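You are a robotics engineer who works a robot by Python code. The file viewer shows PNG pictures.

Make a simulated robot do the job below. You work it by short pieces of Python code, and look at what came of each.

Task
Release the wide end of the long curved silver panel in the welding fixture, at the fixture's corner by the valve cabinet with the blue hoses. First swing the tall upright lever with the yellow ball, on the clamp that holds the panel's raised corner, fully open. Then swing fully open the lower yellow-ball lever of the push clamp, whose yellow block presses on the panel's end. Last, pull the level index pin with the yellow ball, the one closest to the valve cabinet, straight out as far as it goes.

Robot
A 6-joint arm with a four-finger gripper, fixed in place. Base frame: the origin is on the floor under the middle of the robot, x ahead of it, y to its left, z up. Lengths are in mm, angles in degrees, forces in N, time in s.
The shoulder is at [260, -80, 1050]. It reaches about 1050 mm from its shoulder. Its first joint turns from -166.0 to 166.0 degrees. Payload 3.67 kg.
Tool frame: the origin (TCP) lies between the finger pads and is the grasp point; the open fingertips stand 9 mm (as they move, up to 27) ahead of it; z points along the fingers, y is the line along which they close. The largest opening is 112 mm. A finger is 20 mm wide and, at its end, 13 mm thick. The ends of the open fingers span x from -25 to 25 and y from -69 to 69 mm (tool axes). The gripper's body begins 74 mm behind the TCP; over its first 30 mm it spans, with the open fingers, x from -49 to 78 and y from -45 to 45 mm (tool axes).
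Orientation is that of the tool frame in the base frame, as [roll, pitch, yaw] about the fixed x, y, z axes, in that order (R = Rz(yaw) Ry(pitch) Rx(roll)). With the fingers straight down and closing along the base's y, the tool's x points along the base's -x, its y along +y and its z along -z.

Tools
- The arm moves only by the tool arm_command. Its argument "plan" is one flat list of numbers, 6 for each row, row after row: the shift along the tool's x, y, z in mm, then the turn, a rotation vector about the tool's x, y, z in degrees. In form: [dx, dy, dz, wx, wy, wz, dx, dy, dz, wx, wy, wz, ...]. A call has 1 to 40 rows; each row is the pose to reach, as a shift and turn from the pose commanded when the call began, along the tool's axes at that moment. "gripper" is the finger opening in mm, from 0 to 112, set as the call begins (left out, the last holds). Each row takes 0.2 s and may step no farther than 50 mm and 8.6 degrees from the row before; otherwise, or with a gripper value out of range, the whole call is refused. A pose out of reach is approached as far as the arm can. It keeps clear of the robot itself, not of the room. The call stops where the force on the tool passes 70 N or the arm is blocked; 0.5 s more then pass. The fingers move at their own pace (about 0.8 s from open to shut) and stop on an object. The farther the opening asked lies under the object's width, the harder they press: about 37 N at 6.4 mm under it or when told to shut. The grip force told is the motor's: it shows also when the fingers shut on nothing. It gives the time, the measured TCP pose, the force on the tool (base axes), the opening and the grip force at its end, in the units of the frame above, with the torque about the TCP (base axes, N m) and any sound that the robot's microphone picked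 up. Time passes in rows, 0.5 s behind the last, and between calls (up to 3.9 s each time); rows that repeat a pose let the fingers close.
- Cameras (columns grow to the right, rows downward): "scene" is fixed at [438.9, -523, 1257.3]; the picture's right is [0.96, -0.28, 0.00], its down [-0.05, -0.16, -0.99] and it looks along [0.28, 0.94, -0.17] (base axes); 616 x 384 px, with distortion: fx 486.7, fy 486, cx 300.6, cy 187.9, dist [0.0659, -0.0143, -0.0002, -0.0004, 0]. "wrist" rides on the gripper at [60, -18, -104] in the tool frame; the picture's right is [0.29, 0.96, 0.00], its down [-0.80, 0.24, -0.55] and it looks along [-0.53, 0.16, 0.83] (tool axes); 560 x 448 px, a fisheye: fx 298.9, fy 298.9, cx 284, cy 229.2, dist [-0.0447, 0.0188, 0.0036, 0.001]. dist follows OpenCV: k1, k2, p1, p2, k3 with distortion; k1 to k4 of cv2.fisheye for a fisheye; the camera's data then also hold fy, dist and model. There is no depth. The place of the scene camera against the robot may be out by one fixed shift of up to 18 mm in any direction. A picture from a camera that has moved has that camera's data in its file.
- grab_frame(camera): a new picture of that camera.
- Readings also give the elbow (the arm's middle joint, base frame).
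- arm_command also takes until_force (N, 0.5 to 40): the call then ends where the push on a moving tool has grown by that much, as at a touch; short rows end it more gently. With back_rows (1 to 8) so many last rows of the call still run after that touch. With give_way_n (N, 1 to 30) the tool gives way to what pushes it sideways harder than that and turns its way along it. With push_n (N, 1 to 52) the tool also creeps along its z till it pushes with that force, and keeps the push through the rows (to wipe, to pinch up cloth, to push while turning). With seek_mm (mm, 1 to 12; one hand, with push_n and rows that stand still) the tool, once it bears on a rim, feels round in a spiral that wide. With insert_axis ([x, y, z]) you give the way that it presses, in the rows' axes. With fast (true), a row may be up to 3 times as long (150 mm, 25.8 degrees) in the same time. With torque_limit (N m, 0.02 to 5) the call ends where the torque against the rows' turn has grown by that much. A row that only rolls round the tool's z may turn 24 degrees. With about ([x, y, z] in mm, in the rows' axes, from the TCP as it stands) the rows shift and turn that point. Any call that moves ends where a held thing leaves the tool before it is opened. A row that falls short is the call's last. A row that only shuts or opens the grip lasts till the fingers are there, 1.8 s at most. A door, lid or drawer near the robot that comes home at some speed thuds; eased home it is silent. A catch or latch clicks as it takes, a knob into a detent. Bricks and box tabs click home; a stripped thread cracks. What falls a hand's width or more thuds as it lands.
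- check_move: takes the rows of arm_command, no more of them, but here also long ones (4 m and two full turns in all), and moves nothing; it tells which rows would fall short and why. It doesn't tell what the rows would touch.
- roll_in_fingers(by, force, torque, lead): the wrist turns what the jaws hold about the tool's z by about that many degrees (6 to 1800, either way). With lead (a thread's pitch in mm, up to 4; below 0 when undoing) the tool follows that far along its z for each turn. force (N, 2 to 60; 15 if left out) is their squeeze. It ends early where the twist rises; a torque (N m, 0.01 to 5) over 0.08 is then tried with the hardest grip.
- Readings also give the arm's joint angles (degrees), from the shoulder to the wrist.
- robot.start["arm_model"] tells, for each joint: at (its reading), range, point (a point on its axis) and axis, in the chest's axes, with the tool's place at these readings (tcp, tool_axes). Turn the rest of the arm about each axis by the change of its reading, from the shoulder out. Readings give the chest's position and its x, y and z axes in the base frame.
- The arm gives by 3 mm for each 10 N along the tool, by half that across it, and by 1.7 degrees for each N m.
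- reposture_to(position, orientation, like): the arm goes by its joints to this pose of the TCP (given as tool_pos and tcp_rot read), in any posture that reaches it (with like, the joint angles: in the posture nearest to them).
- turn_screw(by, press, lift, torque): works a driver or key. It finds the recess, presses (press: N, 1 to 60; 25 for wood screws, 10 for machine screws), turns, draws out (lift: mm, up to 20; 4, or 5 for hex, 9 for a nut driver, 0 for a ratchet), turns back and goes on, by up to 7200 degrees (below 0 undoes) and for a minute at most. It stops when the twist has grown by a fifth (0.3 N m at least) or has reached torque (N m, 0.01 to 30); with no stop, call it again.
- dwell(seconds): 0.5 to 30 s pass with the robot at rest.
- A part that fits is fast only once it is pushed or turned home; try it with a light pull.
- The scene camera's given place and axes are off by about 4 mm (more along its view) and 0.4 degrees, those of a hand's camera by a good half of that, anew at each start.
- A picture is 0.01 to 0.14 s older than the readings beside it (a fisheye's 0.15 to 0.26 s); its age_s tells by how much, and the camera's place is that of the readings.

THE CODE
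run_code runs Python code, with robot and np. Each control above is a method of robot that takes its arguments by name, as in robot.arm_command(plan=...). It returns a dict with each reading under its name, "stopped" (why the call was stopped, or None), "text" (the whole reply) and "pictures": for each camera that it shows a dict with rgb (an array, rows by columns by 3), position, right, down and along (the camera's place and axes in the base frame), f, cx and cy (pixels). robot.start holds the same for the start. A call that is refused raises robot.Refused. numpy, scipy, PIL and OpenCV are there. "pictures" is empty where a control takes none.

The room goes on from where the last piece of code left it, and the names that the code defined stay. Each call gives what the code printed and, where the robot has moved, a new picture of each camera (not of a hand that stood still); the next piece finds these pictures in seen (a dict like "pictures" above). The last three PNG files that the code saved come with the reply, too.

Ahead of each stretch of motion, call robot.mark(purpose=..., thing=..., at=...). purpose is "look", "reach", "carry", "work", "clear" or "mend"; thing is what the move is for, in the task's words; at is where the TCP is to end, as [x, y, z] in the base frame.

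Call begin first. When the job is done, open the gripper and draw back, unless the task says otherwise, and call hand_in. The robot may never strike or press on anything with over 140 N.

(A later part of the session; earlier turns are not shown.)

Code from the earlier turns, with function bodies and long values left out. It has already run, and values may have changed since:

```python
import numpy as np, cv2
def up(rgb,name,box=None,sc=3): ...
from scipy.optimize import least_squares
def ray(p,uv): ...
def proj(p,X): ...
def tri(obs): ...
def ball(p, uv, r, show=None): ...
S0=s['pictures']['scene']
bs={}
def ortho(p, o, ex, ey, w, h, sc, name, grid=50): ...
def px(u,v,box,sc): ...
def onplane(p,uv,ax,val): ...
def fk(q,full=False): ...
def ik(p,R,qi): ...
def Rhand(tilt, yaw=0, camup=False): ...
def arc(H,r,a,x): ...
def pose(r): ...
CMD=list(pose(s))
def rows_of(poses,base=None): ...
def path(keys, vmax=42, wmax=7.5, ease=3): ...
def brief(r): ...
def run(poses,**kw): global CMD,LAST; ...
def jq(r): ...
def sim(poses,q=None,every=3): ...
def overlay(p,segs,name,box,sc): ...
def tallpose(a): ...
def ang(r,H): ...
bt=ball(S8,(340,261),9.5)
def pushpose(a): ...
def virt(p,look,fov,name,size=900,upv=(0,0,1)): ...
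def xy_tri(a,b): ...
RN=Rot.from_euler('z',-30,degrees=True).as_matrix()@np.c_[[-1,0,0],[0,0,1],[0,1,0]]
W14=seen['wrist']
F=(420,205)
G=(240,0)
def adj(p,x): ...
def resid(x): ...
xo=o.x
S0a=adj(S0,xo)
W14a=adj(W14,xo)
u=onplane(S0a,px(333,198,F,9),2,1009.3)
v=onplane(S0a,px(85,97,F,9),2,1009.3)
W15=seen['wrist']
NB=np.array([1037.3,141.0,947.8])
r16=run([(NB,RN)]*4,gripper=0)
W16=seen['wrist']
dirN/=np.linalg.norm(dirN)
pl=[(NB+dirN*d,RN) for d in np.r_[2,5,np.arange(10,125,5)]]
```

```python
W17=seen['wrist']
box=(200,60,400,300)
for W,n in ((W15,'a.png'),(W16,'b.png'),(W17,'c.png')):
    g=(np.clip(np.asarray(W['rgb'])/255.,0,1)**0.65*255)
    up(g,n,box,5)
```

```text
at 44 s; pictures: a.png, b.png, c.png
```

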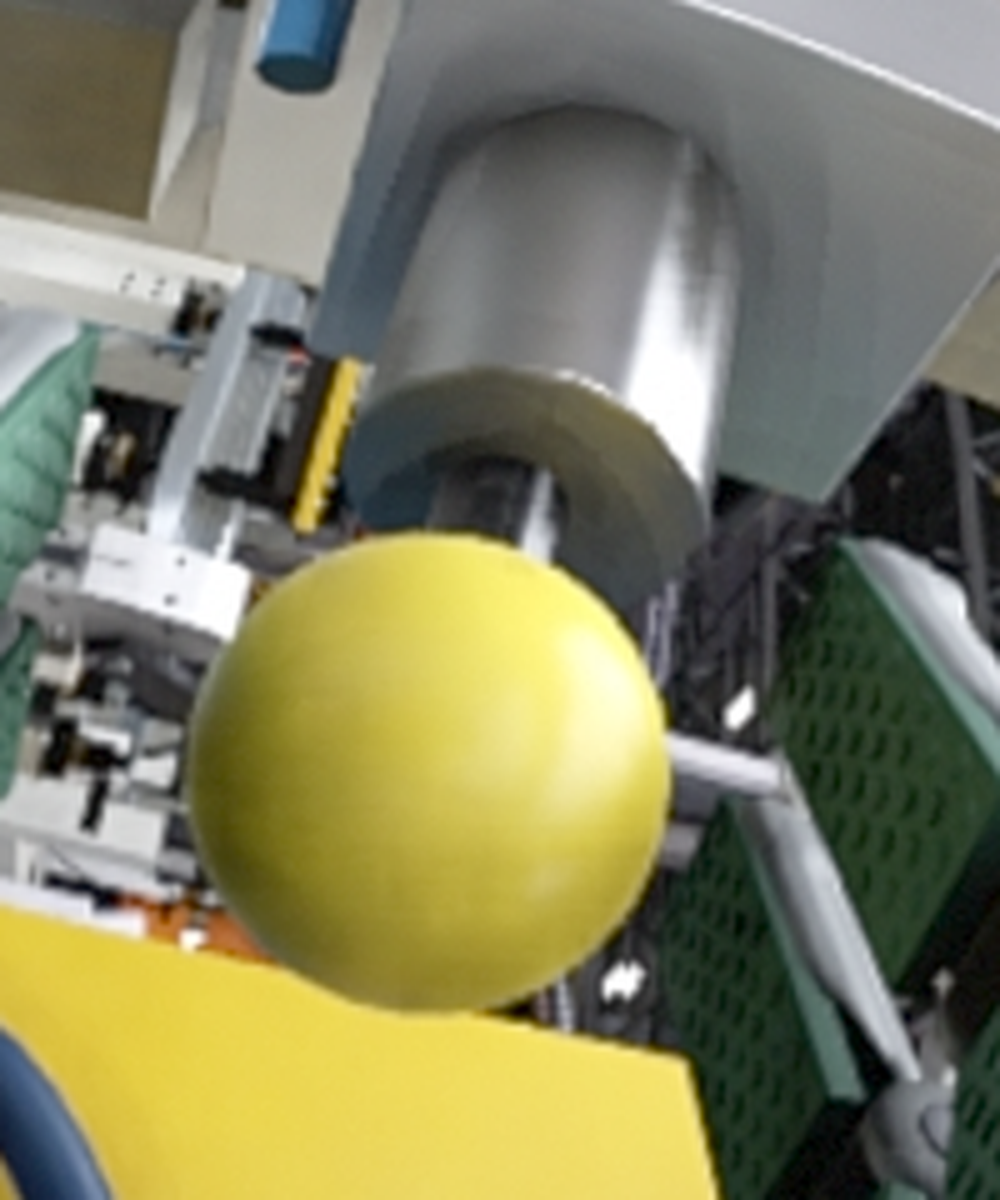

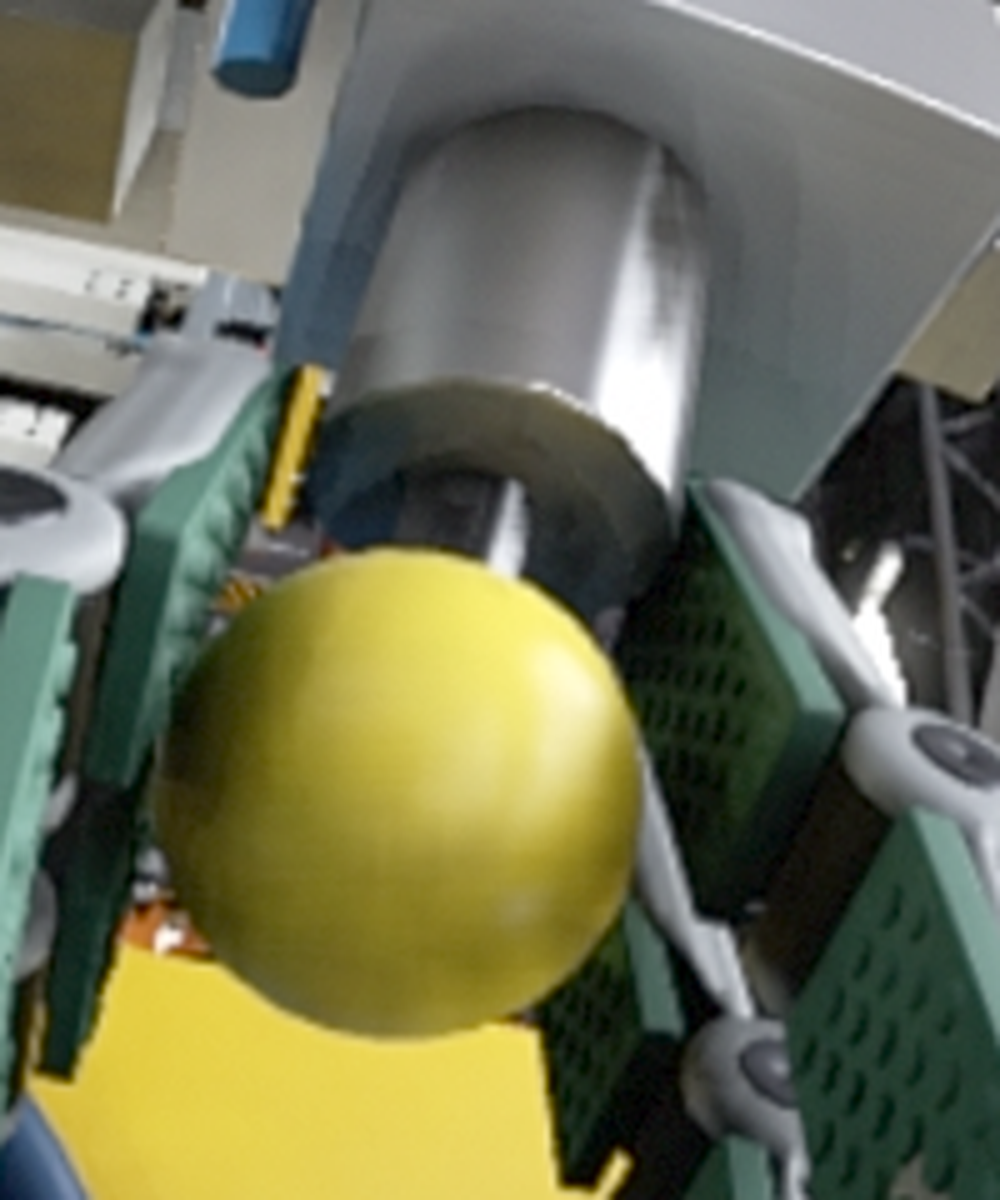

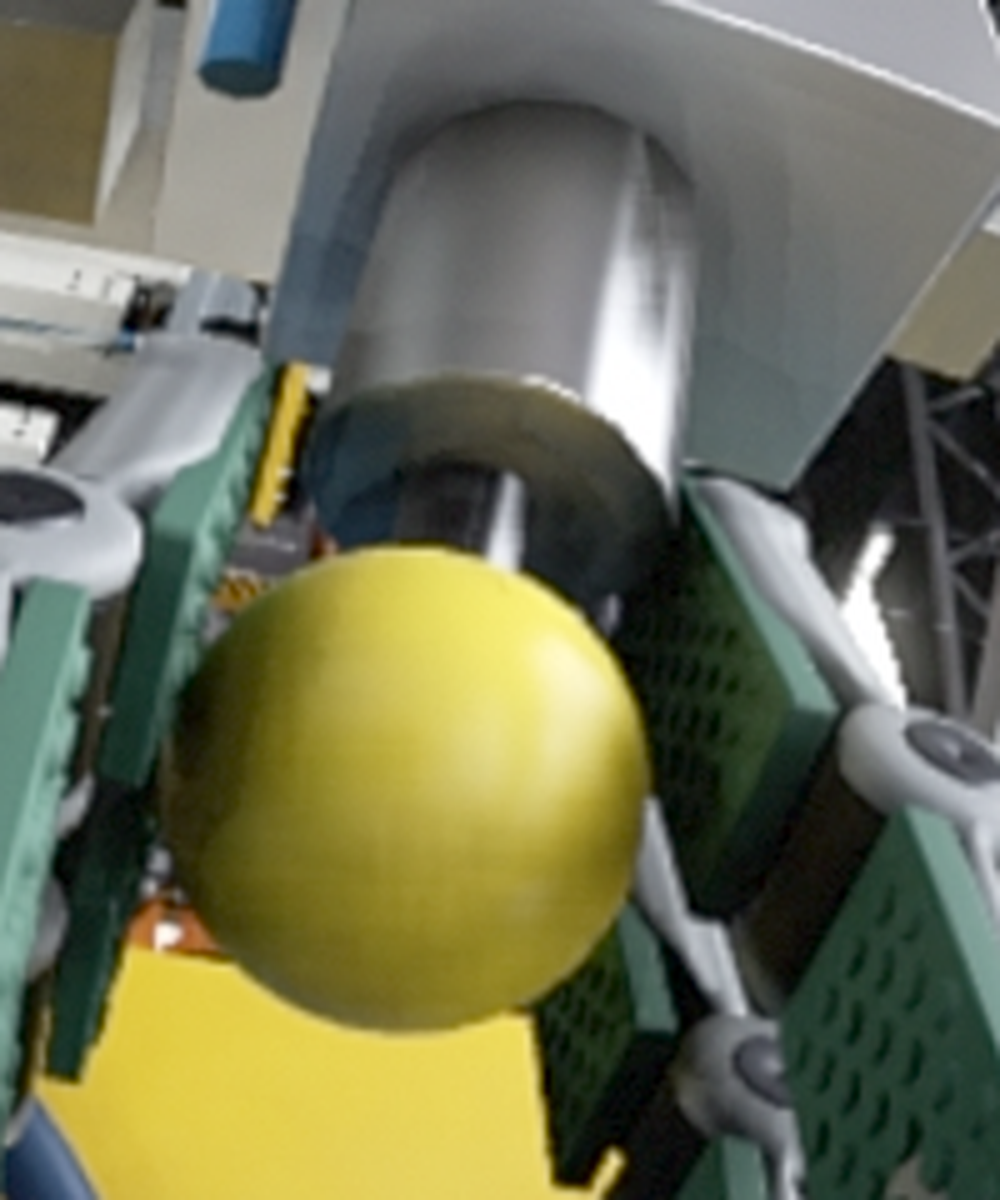

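```python
Hh=(200,60)
rim={ 'W15':(adj(W15,xo),[px(*a,Hh,5) for a in [(345,475),(365,415),(420,380),(490,366),(570,378),(640,415),(690,470),(705,530),(685,580)]]),
 'W14':(W14a,[px(*a,G,6) for a in [(255,660),(300,622),(370,606),(440,622),(500,670),(528,730),(520,775)]]),
 'S0':(S0a,[px(*a,F,9) for a in [(778,655),(795,600),(850,558),(900,570),(920,605),(790,700),(825,713)]])}
def rr(x):
    out=[]
    th=np.linspace(0,2*np.pi,720)
    P=np.c_[x[0]+x[3]*np.cos(th),np.full(720,x[1]),x[2]+x[3]*np.sin(th)]
    for k,(p,pts) in rim.items():
        uv=proj(p,P)
        for q in pts: out.append(np.min(np.linalg.norm(uv-q,axis=1)))
    return np.array(out)
o=least_squares(rr,[1036,170,952,17],diff_step=1e-4);print(o.x,np.sqrt(np.mean(o.fun**2)))
b15=ball(W15,(285.5,214.5),47.5);print(b15)
print(tri([(S0a,bs['pin'][0]),(W14a,(292.3,149.0)),(adj(W15,xo),(285.3,214.0))]))
```

```text
[1037.22  173.57  950.95   17.53] 1.1273713705035195
(array([286.38, 213.84]), np.float64(0.1585482766643786), np.float64(2.31079168778798), 52)
(array([1036.82,  142.1 ,  946.61]), [0.2, 0.6, 0.5])
at 44 s; pictures: none, as the robot has not moved
```

```python
NB2=np.array([1037.3,141.3,947.8])-RN[:,2]*10
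robot.mark(purpose='mend',thing='level index pin with the yellow ball',at=[float(v) for v in NB2])
r18=run([tuple(CMD)],gripper=52)
r19=run([(0.5*(NB2+CMD[0]),RN),(NB2,RN)])
r20=run([(NB2,RN)],gripper=0)
```

```text
{'stopped': None, 'time': 45.0, 'tool_pos': [1036.8, 140.1, 949.6], 'tcp_rot': [87.9, -1.4, 150.1], 'contact_force': [0.5, -0.2, 0.5], 'torque': [0.01, -0.04, 0.02], 'opening': 52.0, 'finger_force': 0.1, 'joint angles': [0.8, 62.2, 0.0, 69.8, 112.0, 70.3, -45.0], 'elbow': [652.4, -86.2, 1210.4]}
['mean force: [0.02, 0.76, -0.89]', "joints allow a turn about the tool's z of: [210.0, -120.0]"]
{'stopped': None, 'time': 45.8, 'tool_pos': [1032.0, 131.3, 945.3], 'tcp_rot': [90.9, 0.8, 150.0], 'contact_force': [-0.8, -0.6, 0.2], 'torque': [0.02, -0.01, 0.02], 'opening': 52.0, 'finger_force': 0.1, 'joint angles': [1.5, 60.7, 0.0, 71.3, 109.4, 68.7, -46.4], 'elbow': [648.2, -89.5, 1221.5]}
["joints allow a turn about the tool's z of: [210.0, -120.0]"]
{'stopped': None, 'time': 50.9, 'tool_pos': [1032.9, 130.7, 948.9], 'tcp_rot': [89.9, 0.4, 150.2], 'contact_force': [0.2, 0.8, 3.8], 'torque': [0.52, 0.08, -0.09], 'opening': 38.7, 'finger_force': 37.1, 'joint angles': [1.5, 61.0, 0.0, 71.1, 109.9, 69.5, -46.2], 'elbow': [651.7, -90.6, 1218.3]}
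['mean force: [-0.4, 0.18, 3.62]', "joints allow a turn about the tool's z of: [210.0, -120.0]"]
at 51 s; pictures: scene, wrist
```

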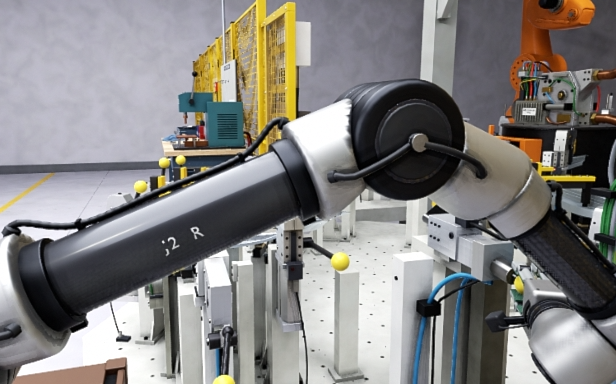

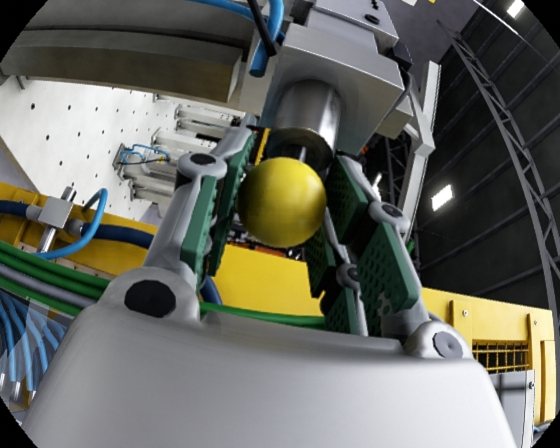

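```python
W20=seen['wrist']
g=(np.clip(np.asarray(W20['rgb'])/255.,0,1)**0.55*255)
up(g,'a.png',(220,90,390,270),7)
p,R=pose(r20);Wa=adj(W20,xo)
# the fingertip corner on the plane of the upper pad
for W,r,uv in ((W20,r20,(335.5,154)),(W16,r16,(337.5,156))):
    Wa=adj(W,xo);p,R=pose(r);d=ray(Wa,uv);o_=Wa['position']
    t=(25-R[:,0]@(o_-p))/(R[:,0]@d);X=o_+t*d;print(X,R.T@(X-p))
```

```text
[1027.41  171.69  967.76] [25.   18.98 32.87]
[1031.14  180.03  970.53] [25.   21.22 31.19]
at 51 s; pictures: a.png
```

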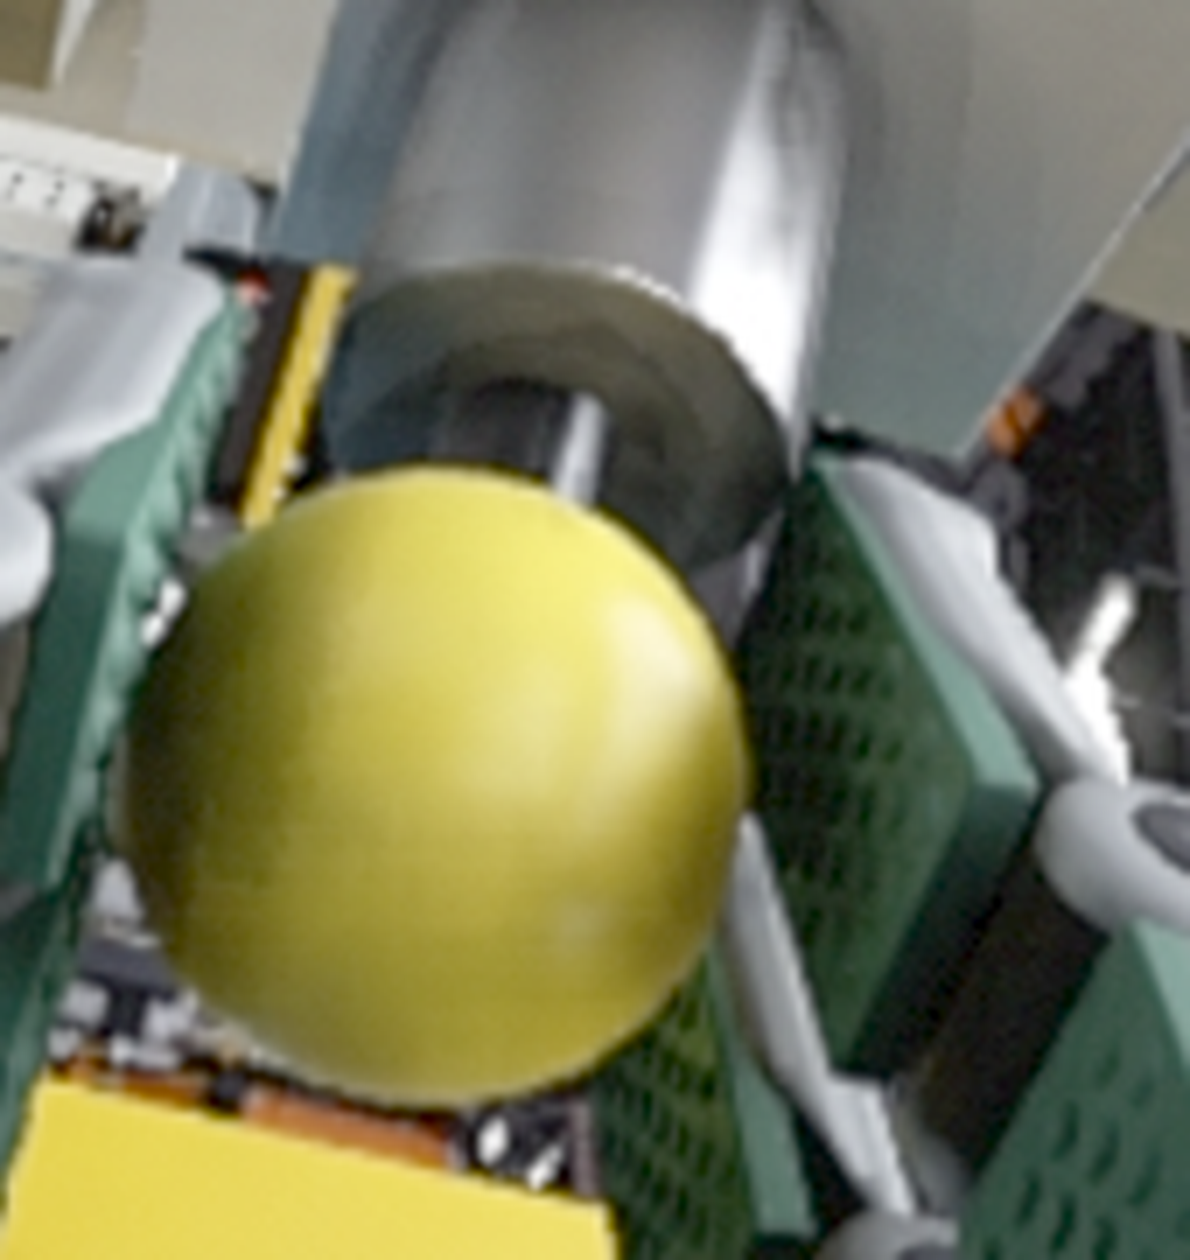

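```python
P0=NB2+[0.3,0,0.6]
pl=[(P0+dirN*d,RN) for d in np.r_[2,5,np.arange(10,125,5)]]
robot.mark(purpose='work',thing='level index pin with the yellow ball',at=[float(v) for v in P0+dirN*60])
r21=run(pl,until_force=38)
```

```text
{'stopped': "stopped in row 13: the force on the tool changed by as much as was asked; the commanded pose now lies on the row's line, as far along as the tool got", 'time': 54.1, 'tool_pos': [1031.6, 101.2, 946.9], 'tcp_rot': [91.0, 0.7, 150.3], 'contact_force': [-4.3, 9.1, -0.7], 'torque': [0.51, -0.63, 0.04], 'opening': 36.8, 'finger_force': 36.9, 'joint angles': [3.9, 60.7, 0.0, 70.9, 107.0, 70.4, -45.1], 'elbow': [647.7, -103.9, 1223.6]}
["joints allow a turn about the tool's z of: [210.0, -120.0]", 'heard: click', "stopped in row 13: the force on the tool changed by as much as was asked; the commanded pose now lies on the row's line, as far along as the tool got"]
at 54 s; pictures: scene, wrist
```

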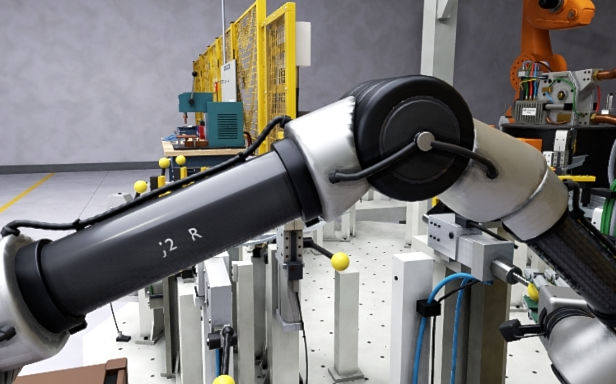

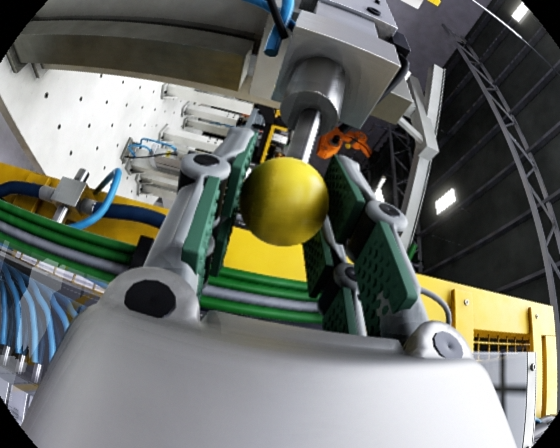

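```python
W21=seen['wrist'];S21=seen['scene']
p,R=CMD
end=p-RN[:,2]*130+[-25,0,25]
robot.mark(purpose='clear',thing='level index pin with the yellow ball',at=[float(v) for v in end])
r22=run([(p,R)],gripper=80)
pl=path([(p,R),(p-RN[:,2]*45,RN),(end,RN)],vmax=32,ease=2)
r23=run(pl)
```

```text
{'stopped': None, 'time': 56.3, 'tool_pos': [1031.8, 101.0, 946.5], 'tcp_rot': [91.1, 0.6, 150.1], 'contact_force': [-0.2, 0.5, -0.2], 'torque': [0.05, -0.01, -0.03], 'opening': 79.9, 'finger_force': 0.0, 'joint angles': [3.9, 60.7, 0.0, 71.0, 107.2, 70.2, -45.1], 'elbow': [647.7, -103.9, 1223.6]}
['mean force: [-0.03, 0.18, -0.39]', "joints allow a turn about the tool's z of: [210.0, -120.0]"]
{'stopped': None, 'time': 58.5, 'tool_pos': [942.4, -15.4, 974.7], 'tcp_rot': [90.1, 0.1, 149.5], 'contact_force': [0.2, 0.1, 0.0], 'torque': [-0.01, 0.0, 0.02], 'opening': 79.9, 'finger_force': 0.1, 'joint angles': [15.2, 51.5, 0.0, 88.5, 101.8, 80.2, -51.2], 'elbow': [607.1, -173.0, 1283.5]}
["joints allow a turn about the tool's z of: [220.0, -120.0]"]
at 59 s; pictures: scene, wrist
```

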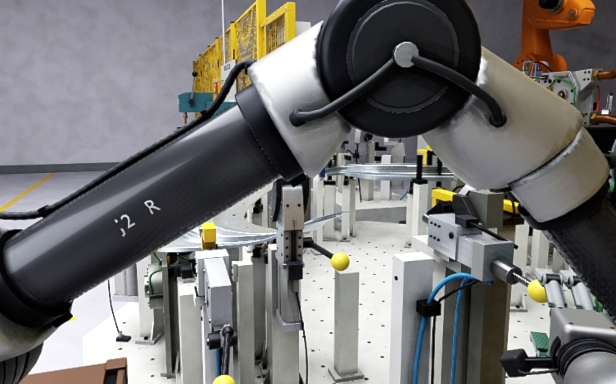

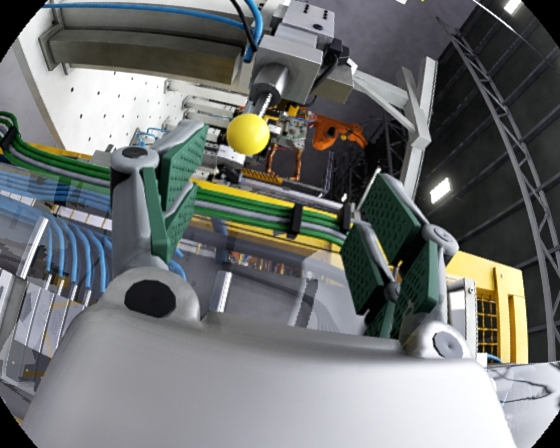

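```python
W23=seen['wrist'];S23=seen['scene']
b=ball(W23,(248,133),21);print(b)
Wa=adj(W23,xo)
print('pin ball now',onplane(Wa,b[0],0,1037.0),'was',onplane(W14a,(292.3,149.0),0,1037.0))
print('tall',ball(S23,(340,261),9.5)[0],'earlier',bt[0])
print('push ball expected px',proj(S0a,[530,250,772]))
box=(410,195,560,315)
a=np.vstack([np.asarray(S0['rgb'])[box[1]:box[3],box[0]:box[2]],np.asarray(S23['rgb'])[box[1]:box[3],box[0]:box[2]]])
up(a,'a.png',None,5)
up(S23['rgb'],'b.png',(170,170,370,384),5)
```

```text
(array([248.17, 133.76]), np.float64(0.07079022758433695), np.float64(1.1544502400492465), 71)
pin ball now [1037.    114.8   945.35] was [1037.   141.8  947.1]
tall [339.45 260.72] earlier [339.53 260.75]
push ball expected px [223.21 388.78]
at 59 s; pictures: a.png, b.png
```

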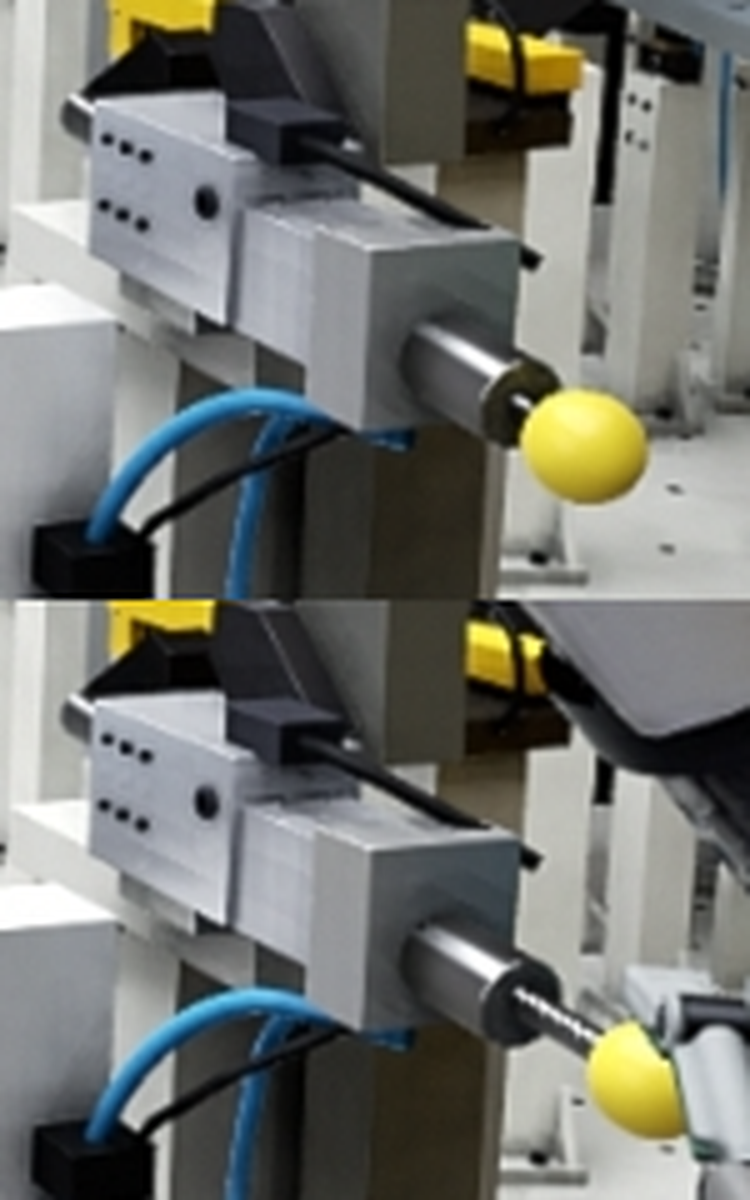

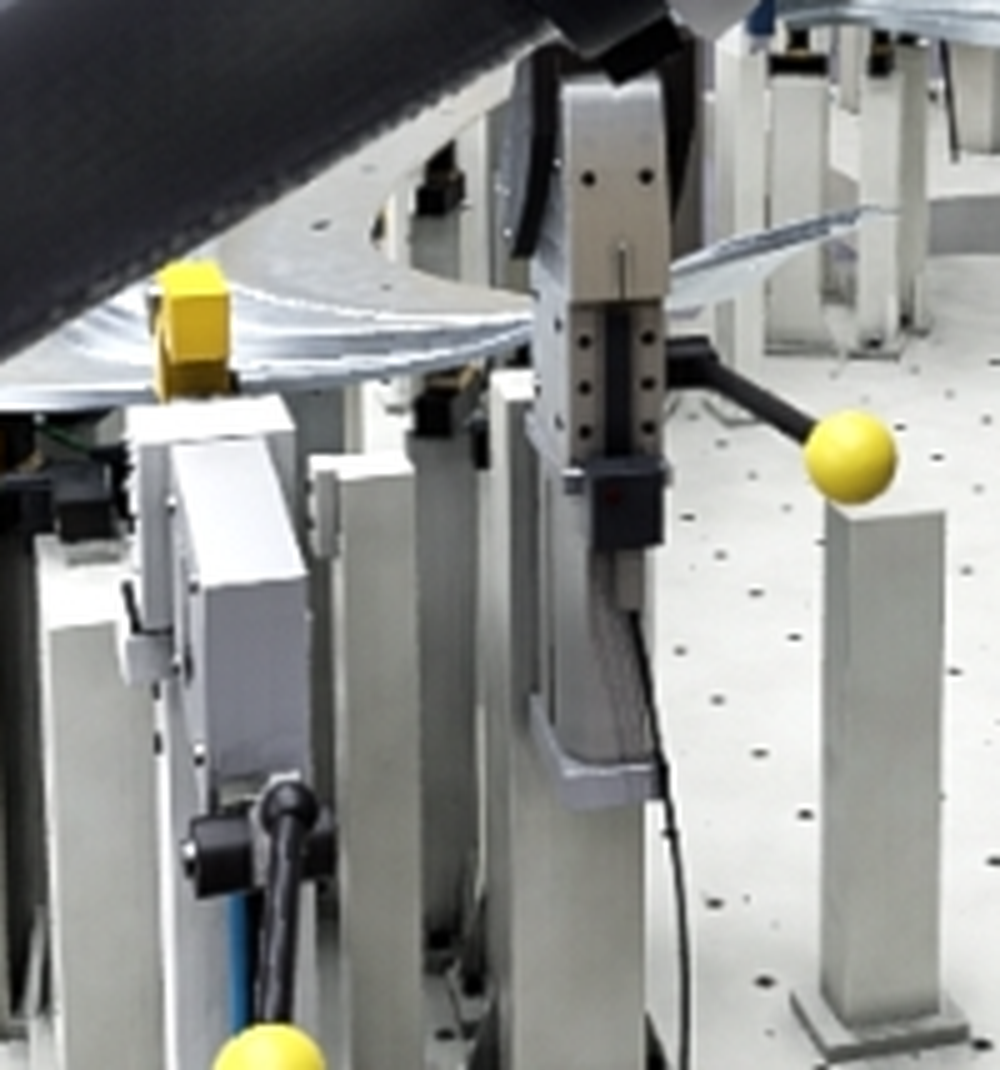

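Request:
hand_in()

```text
Handed in.
```

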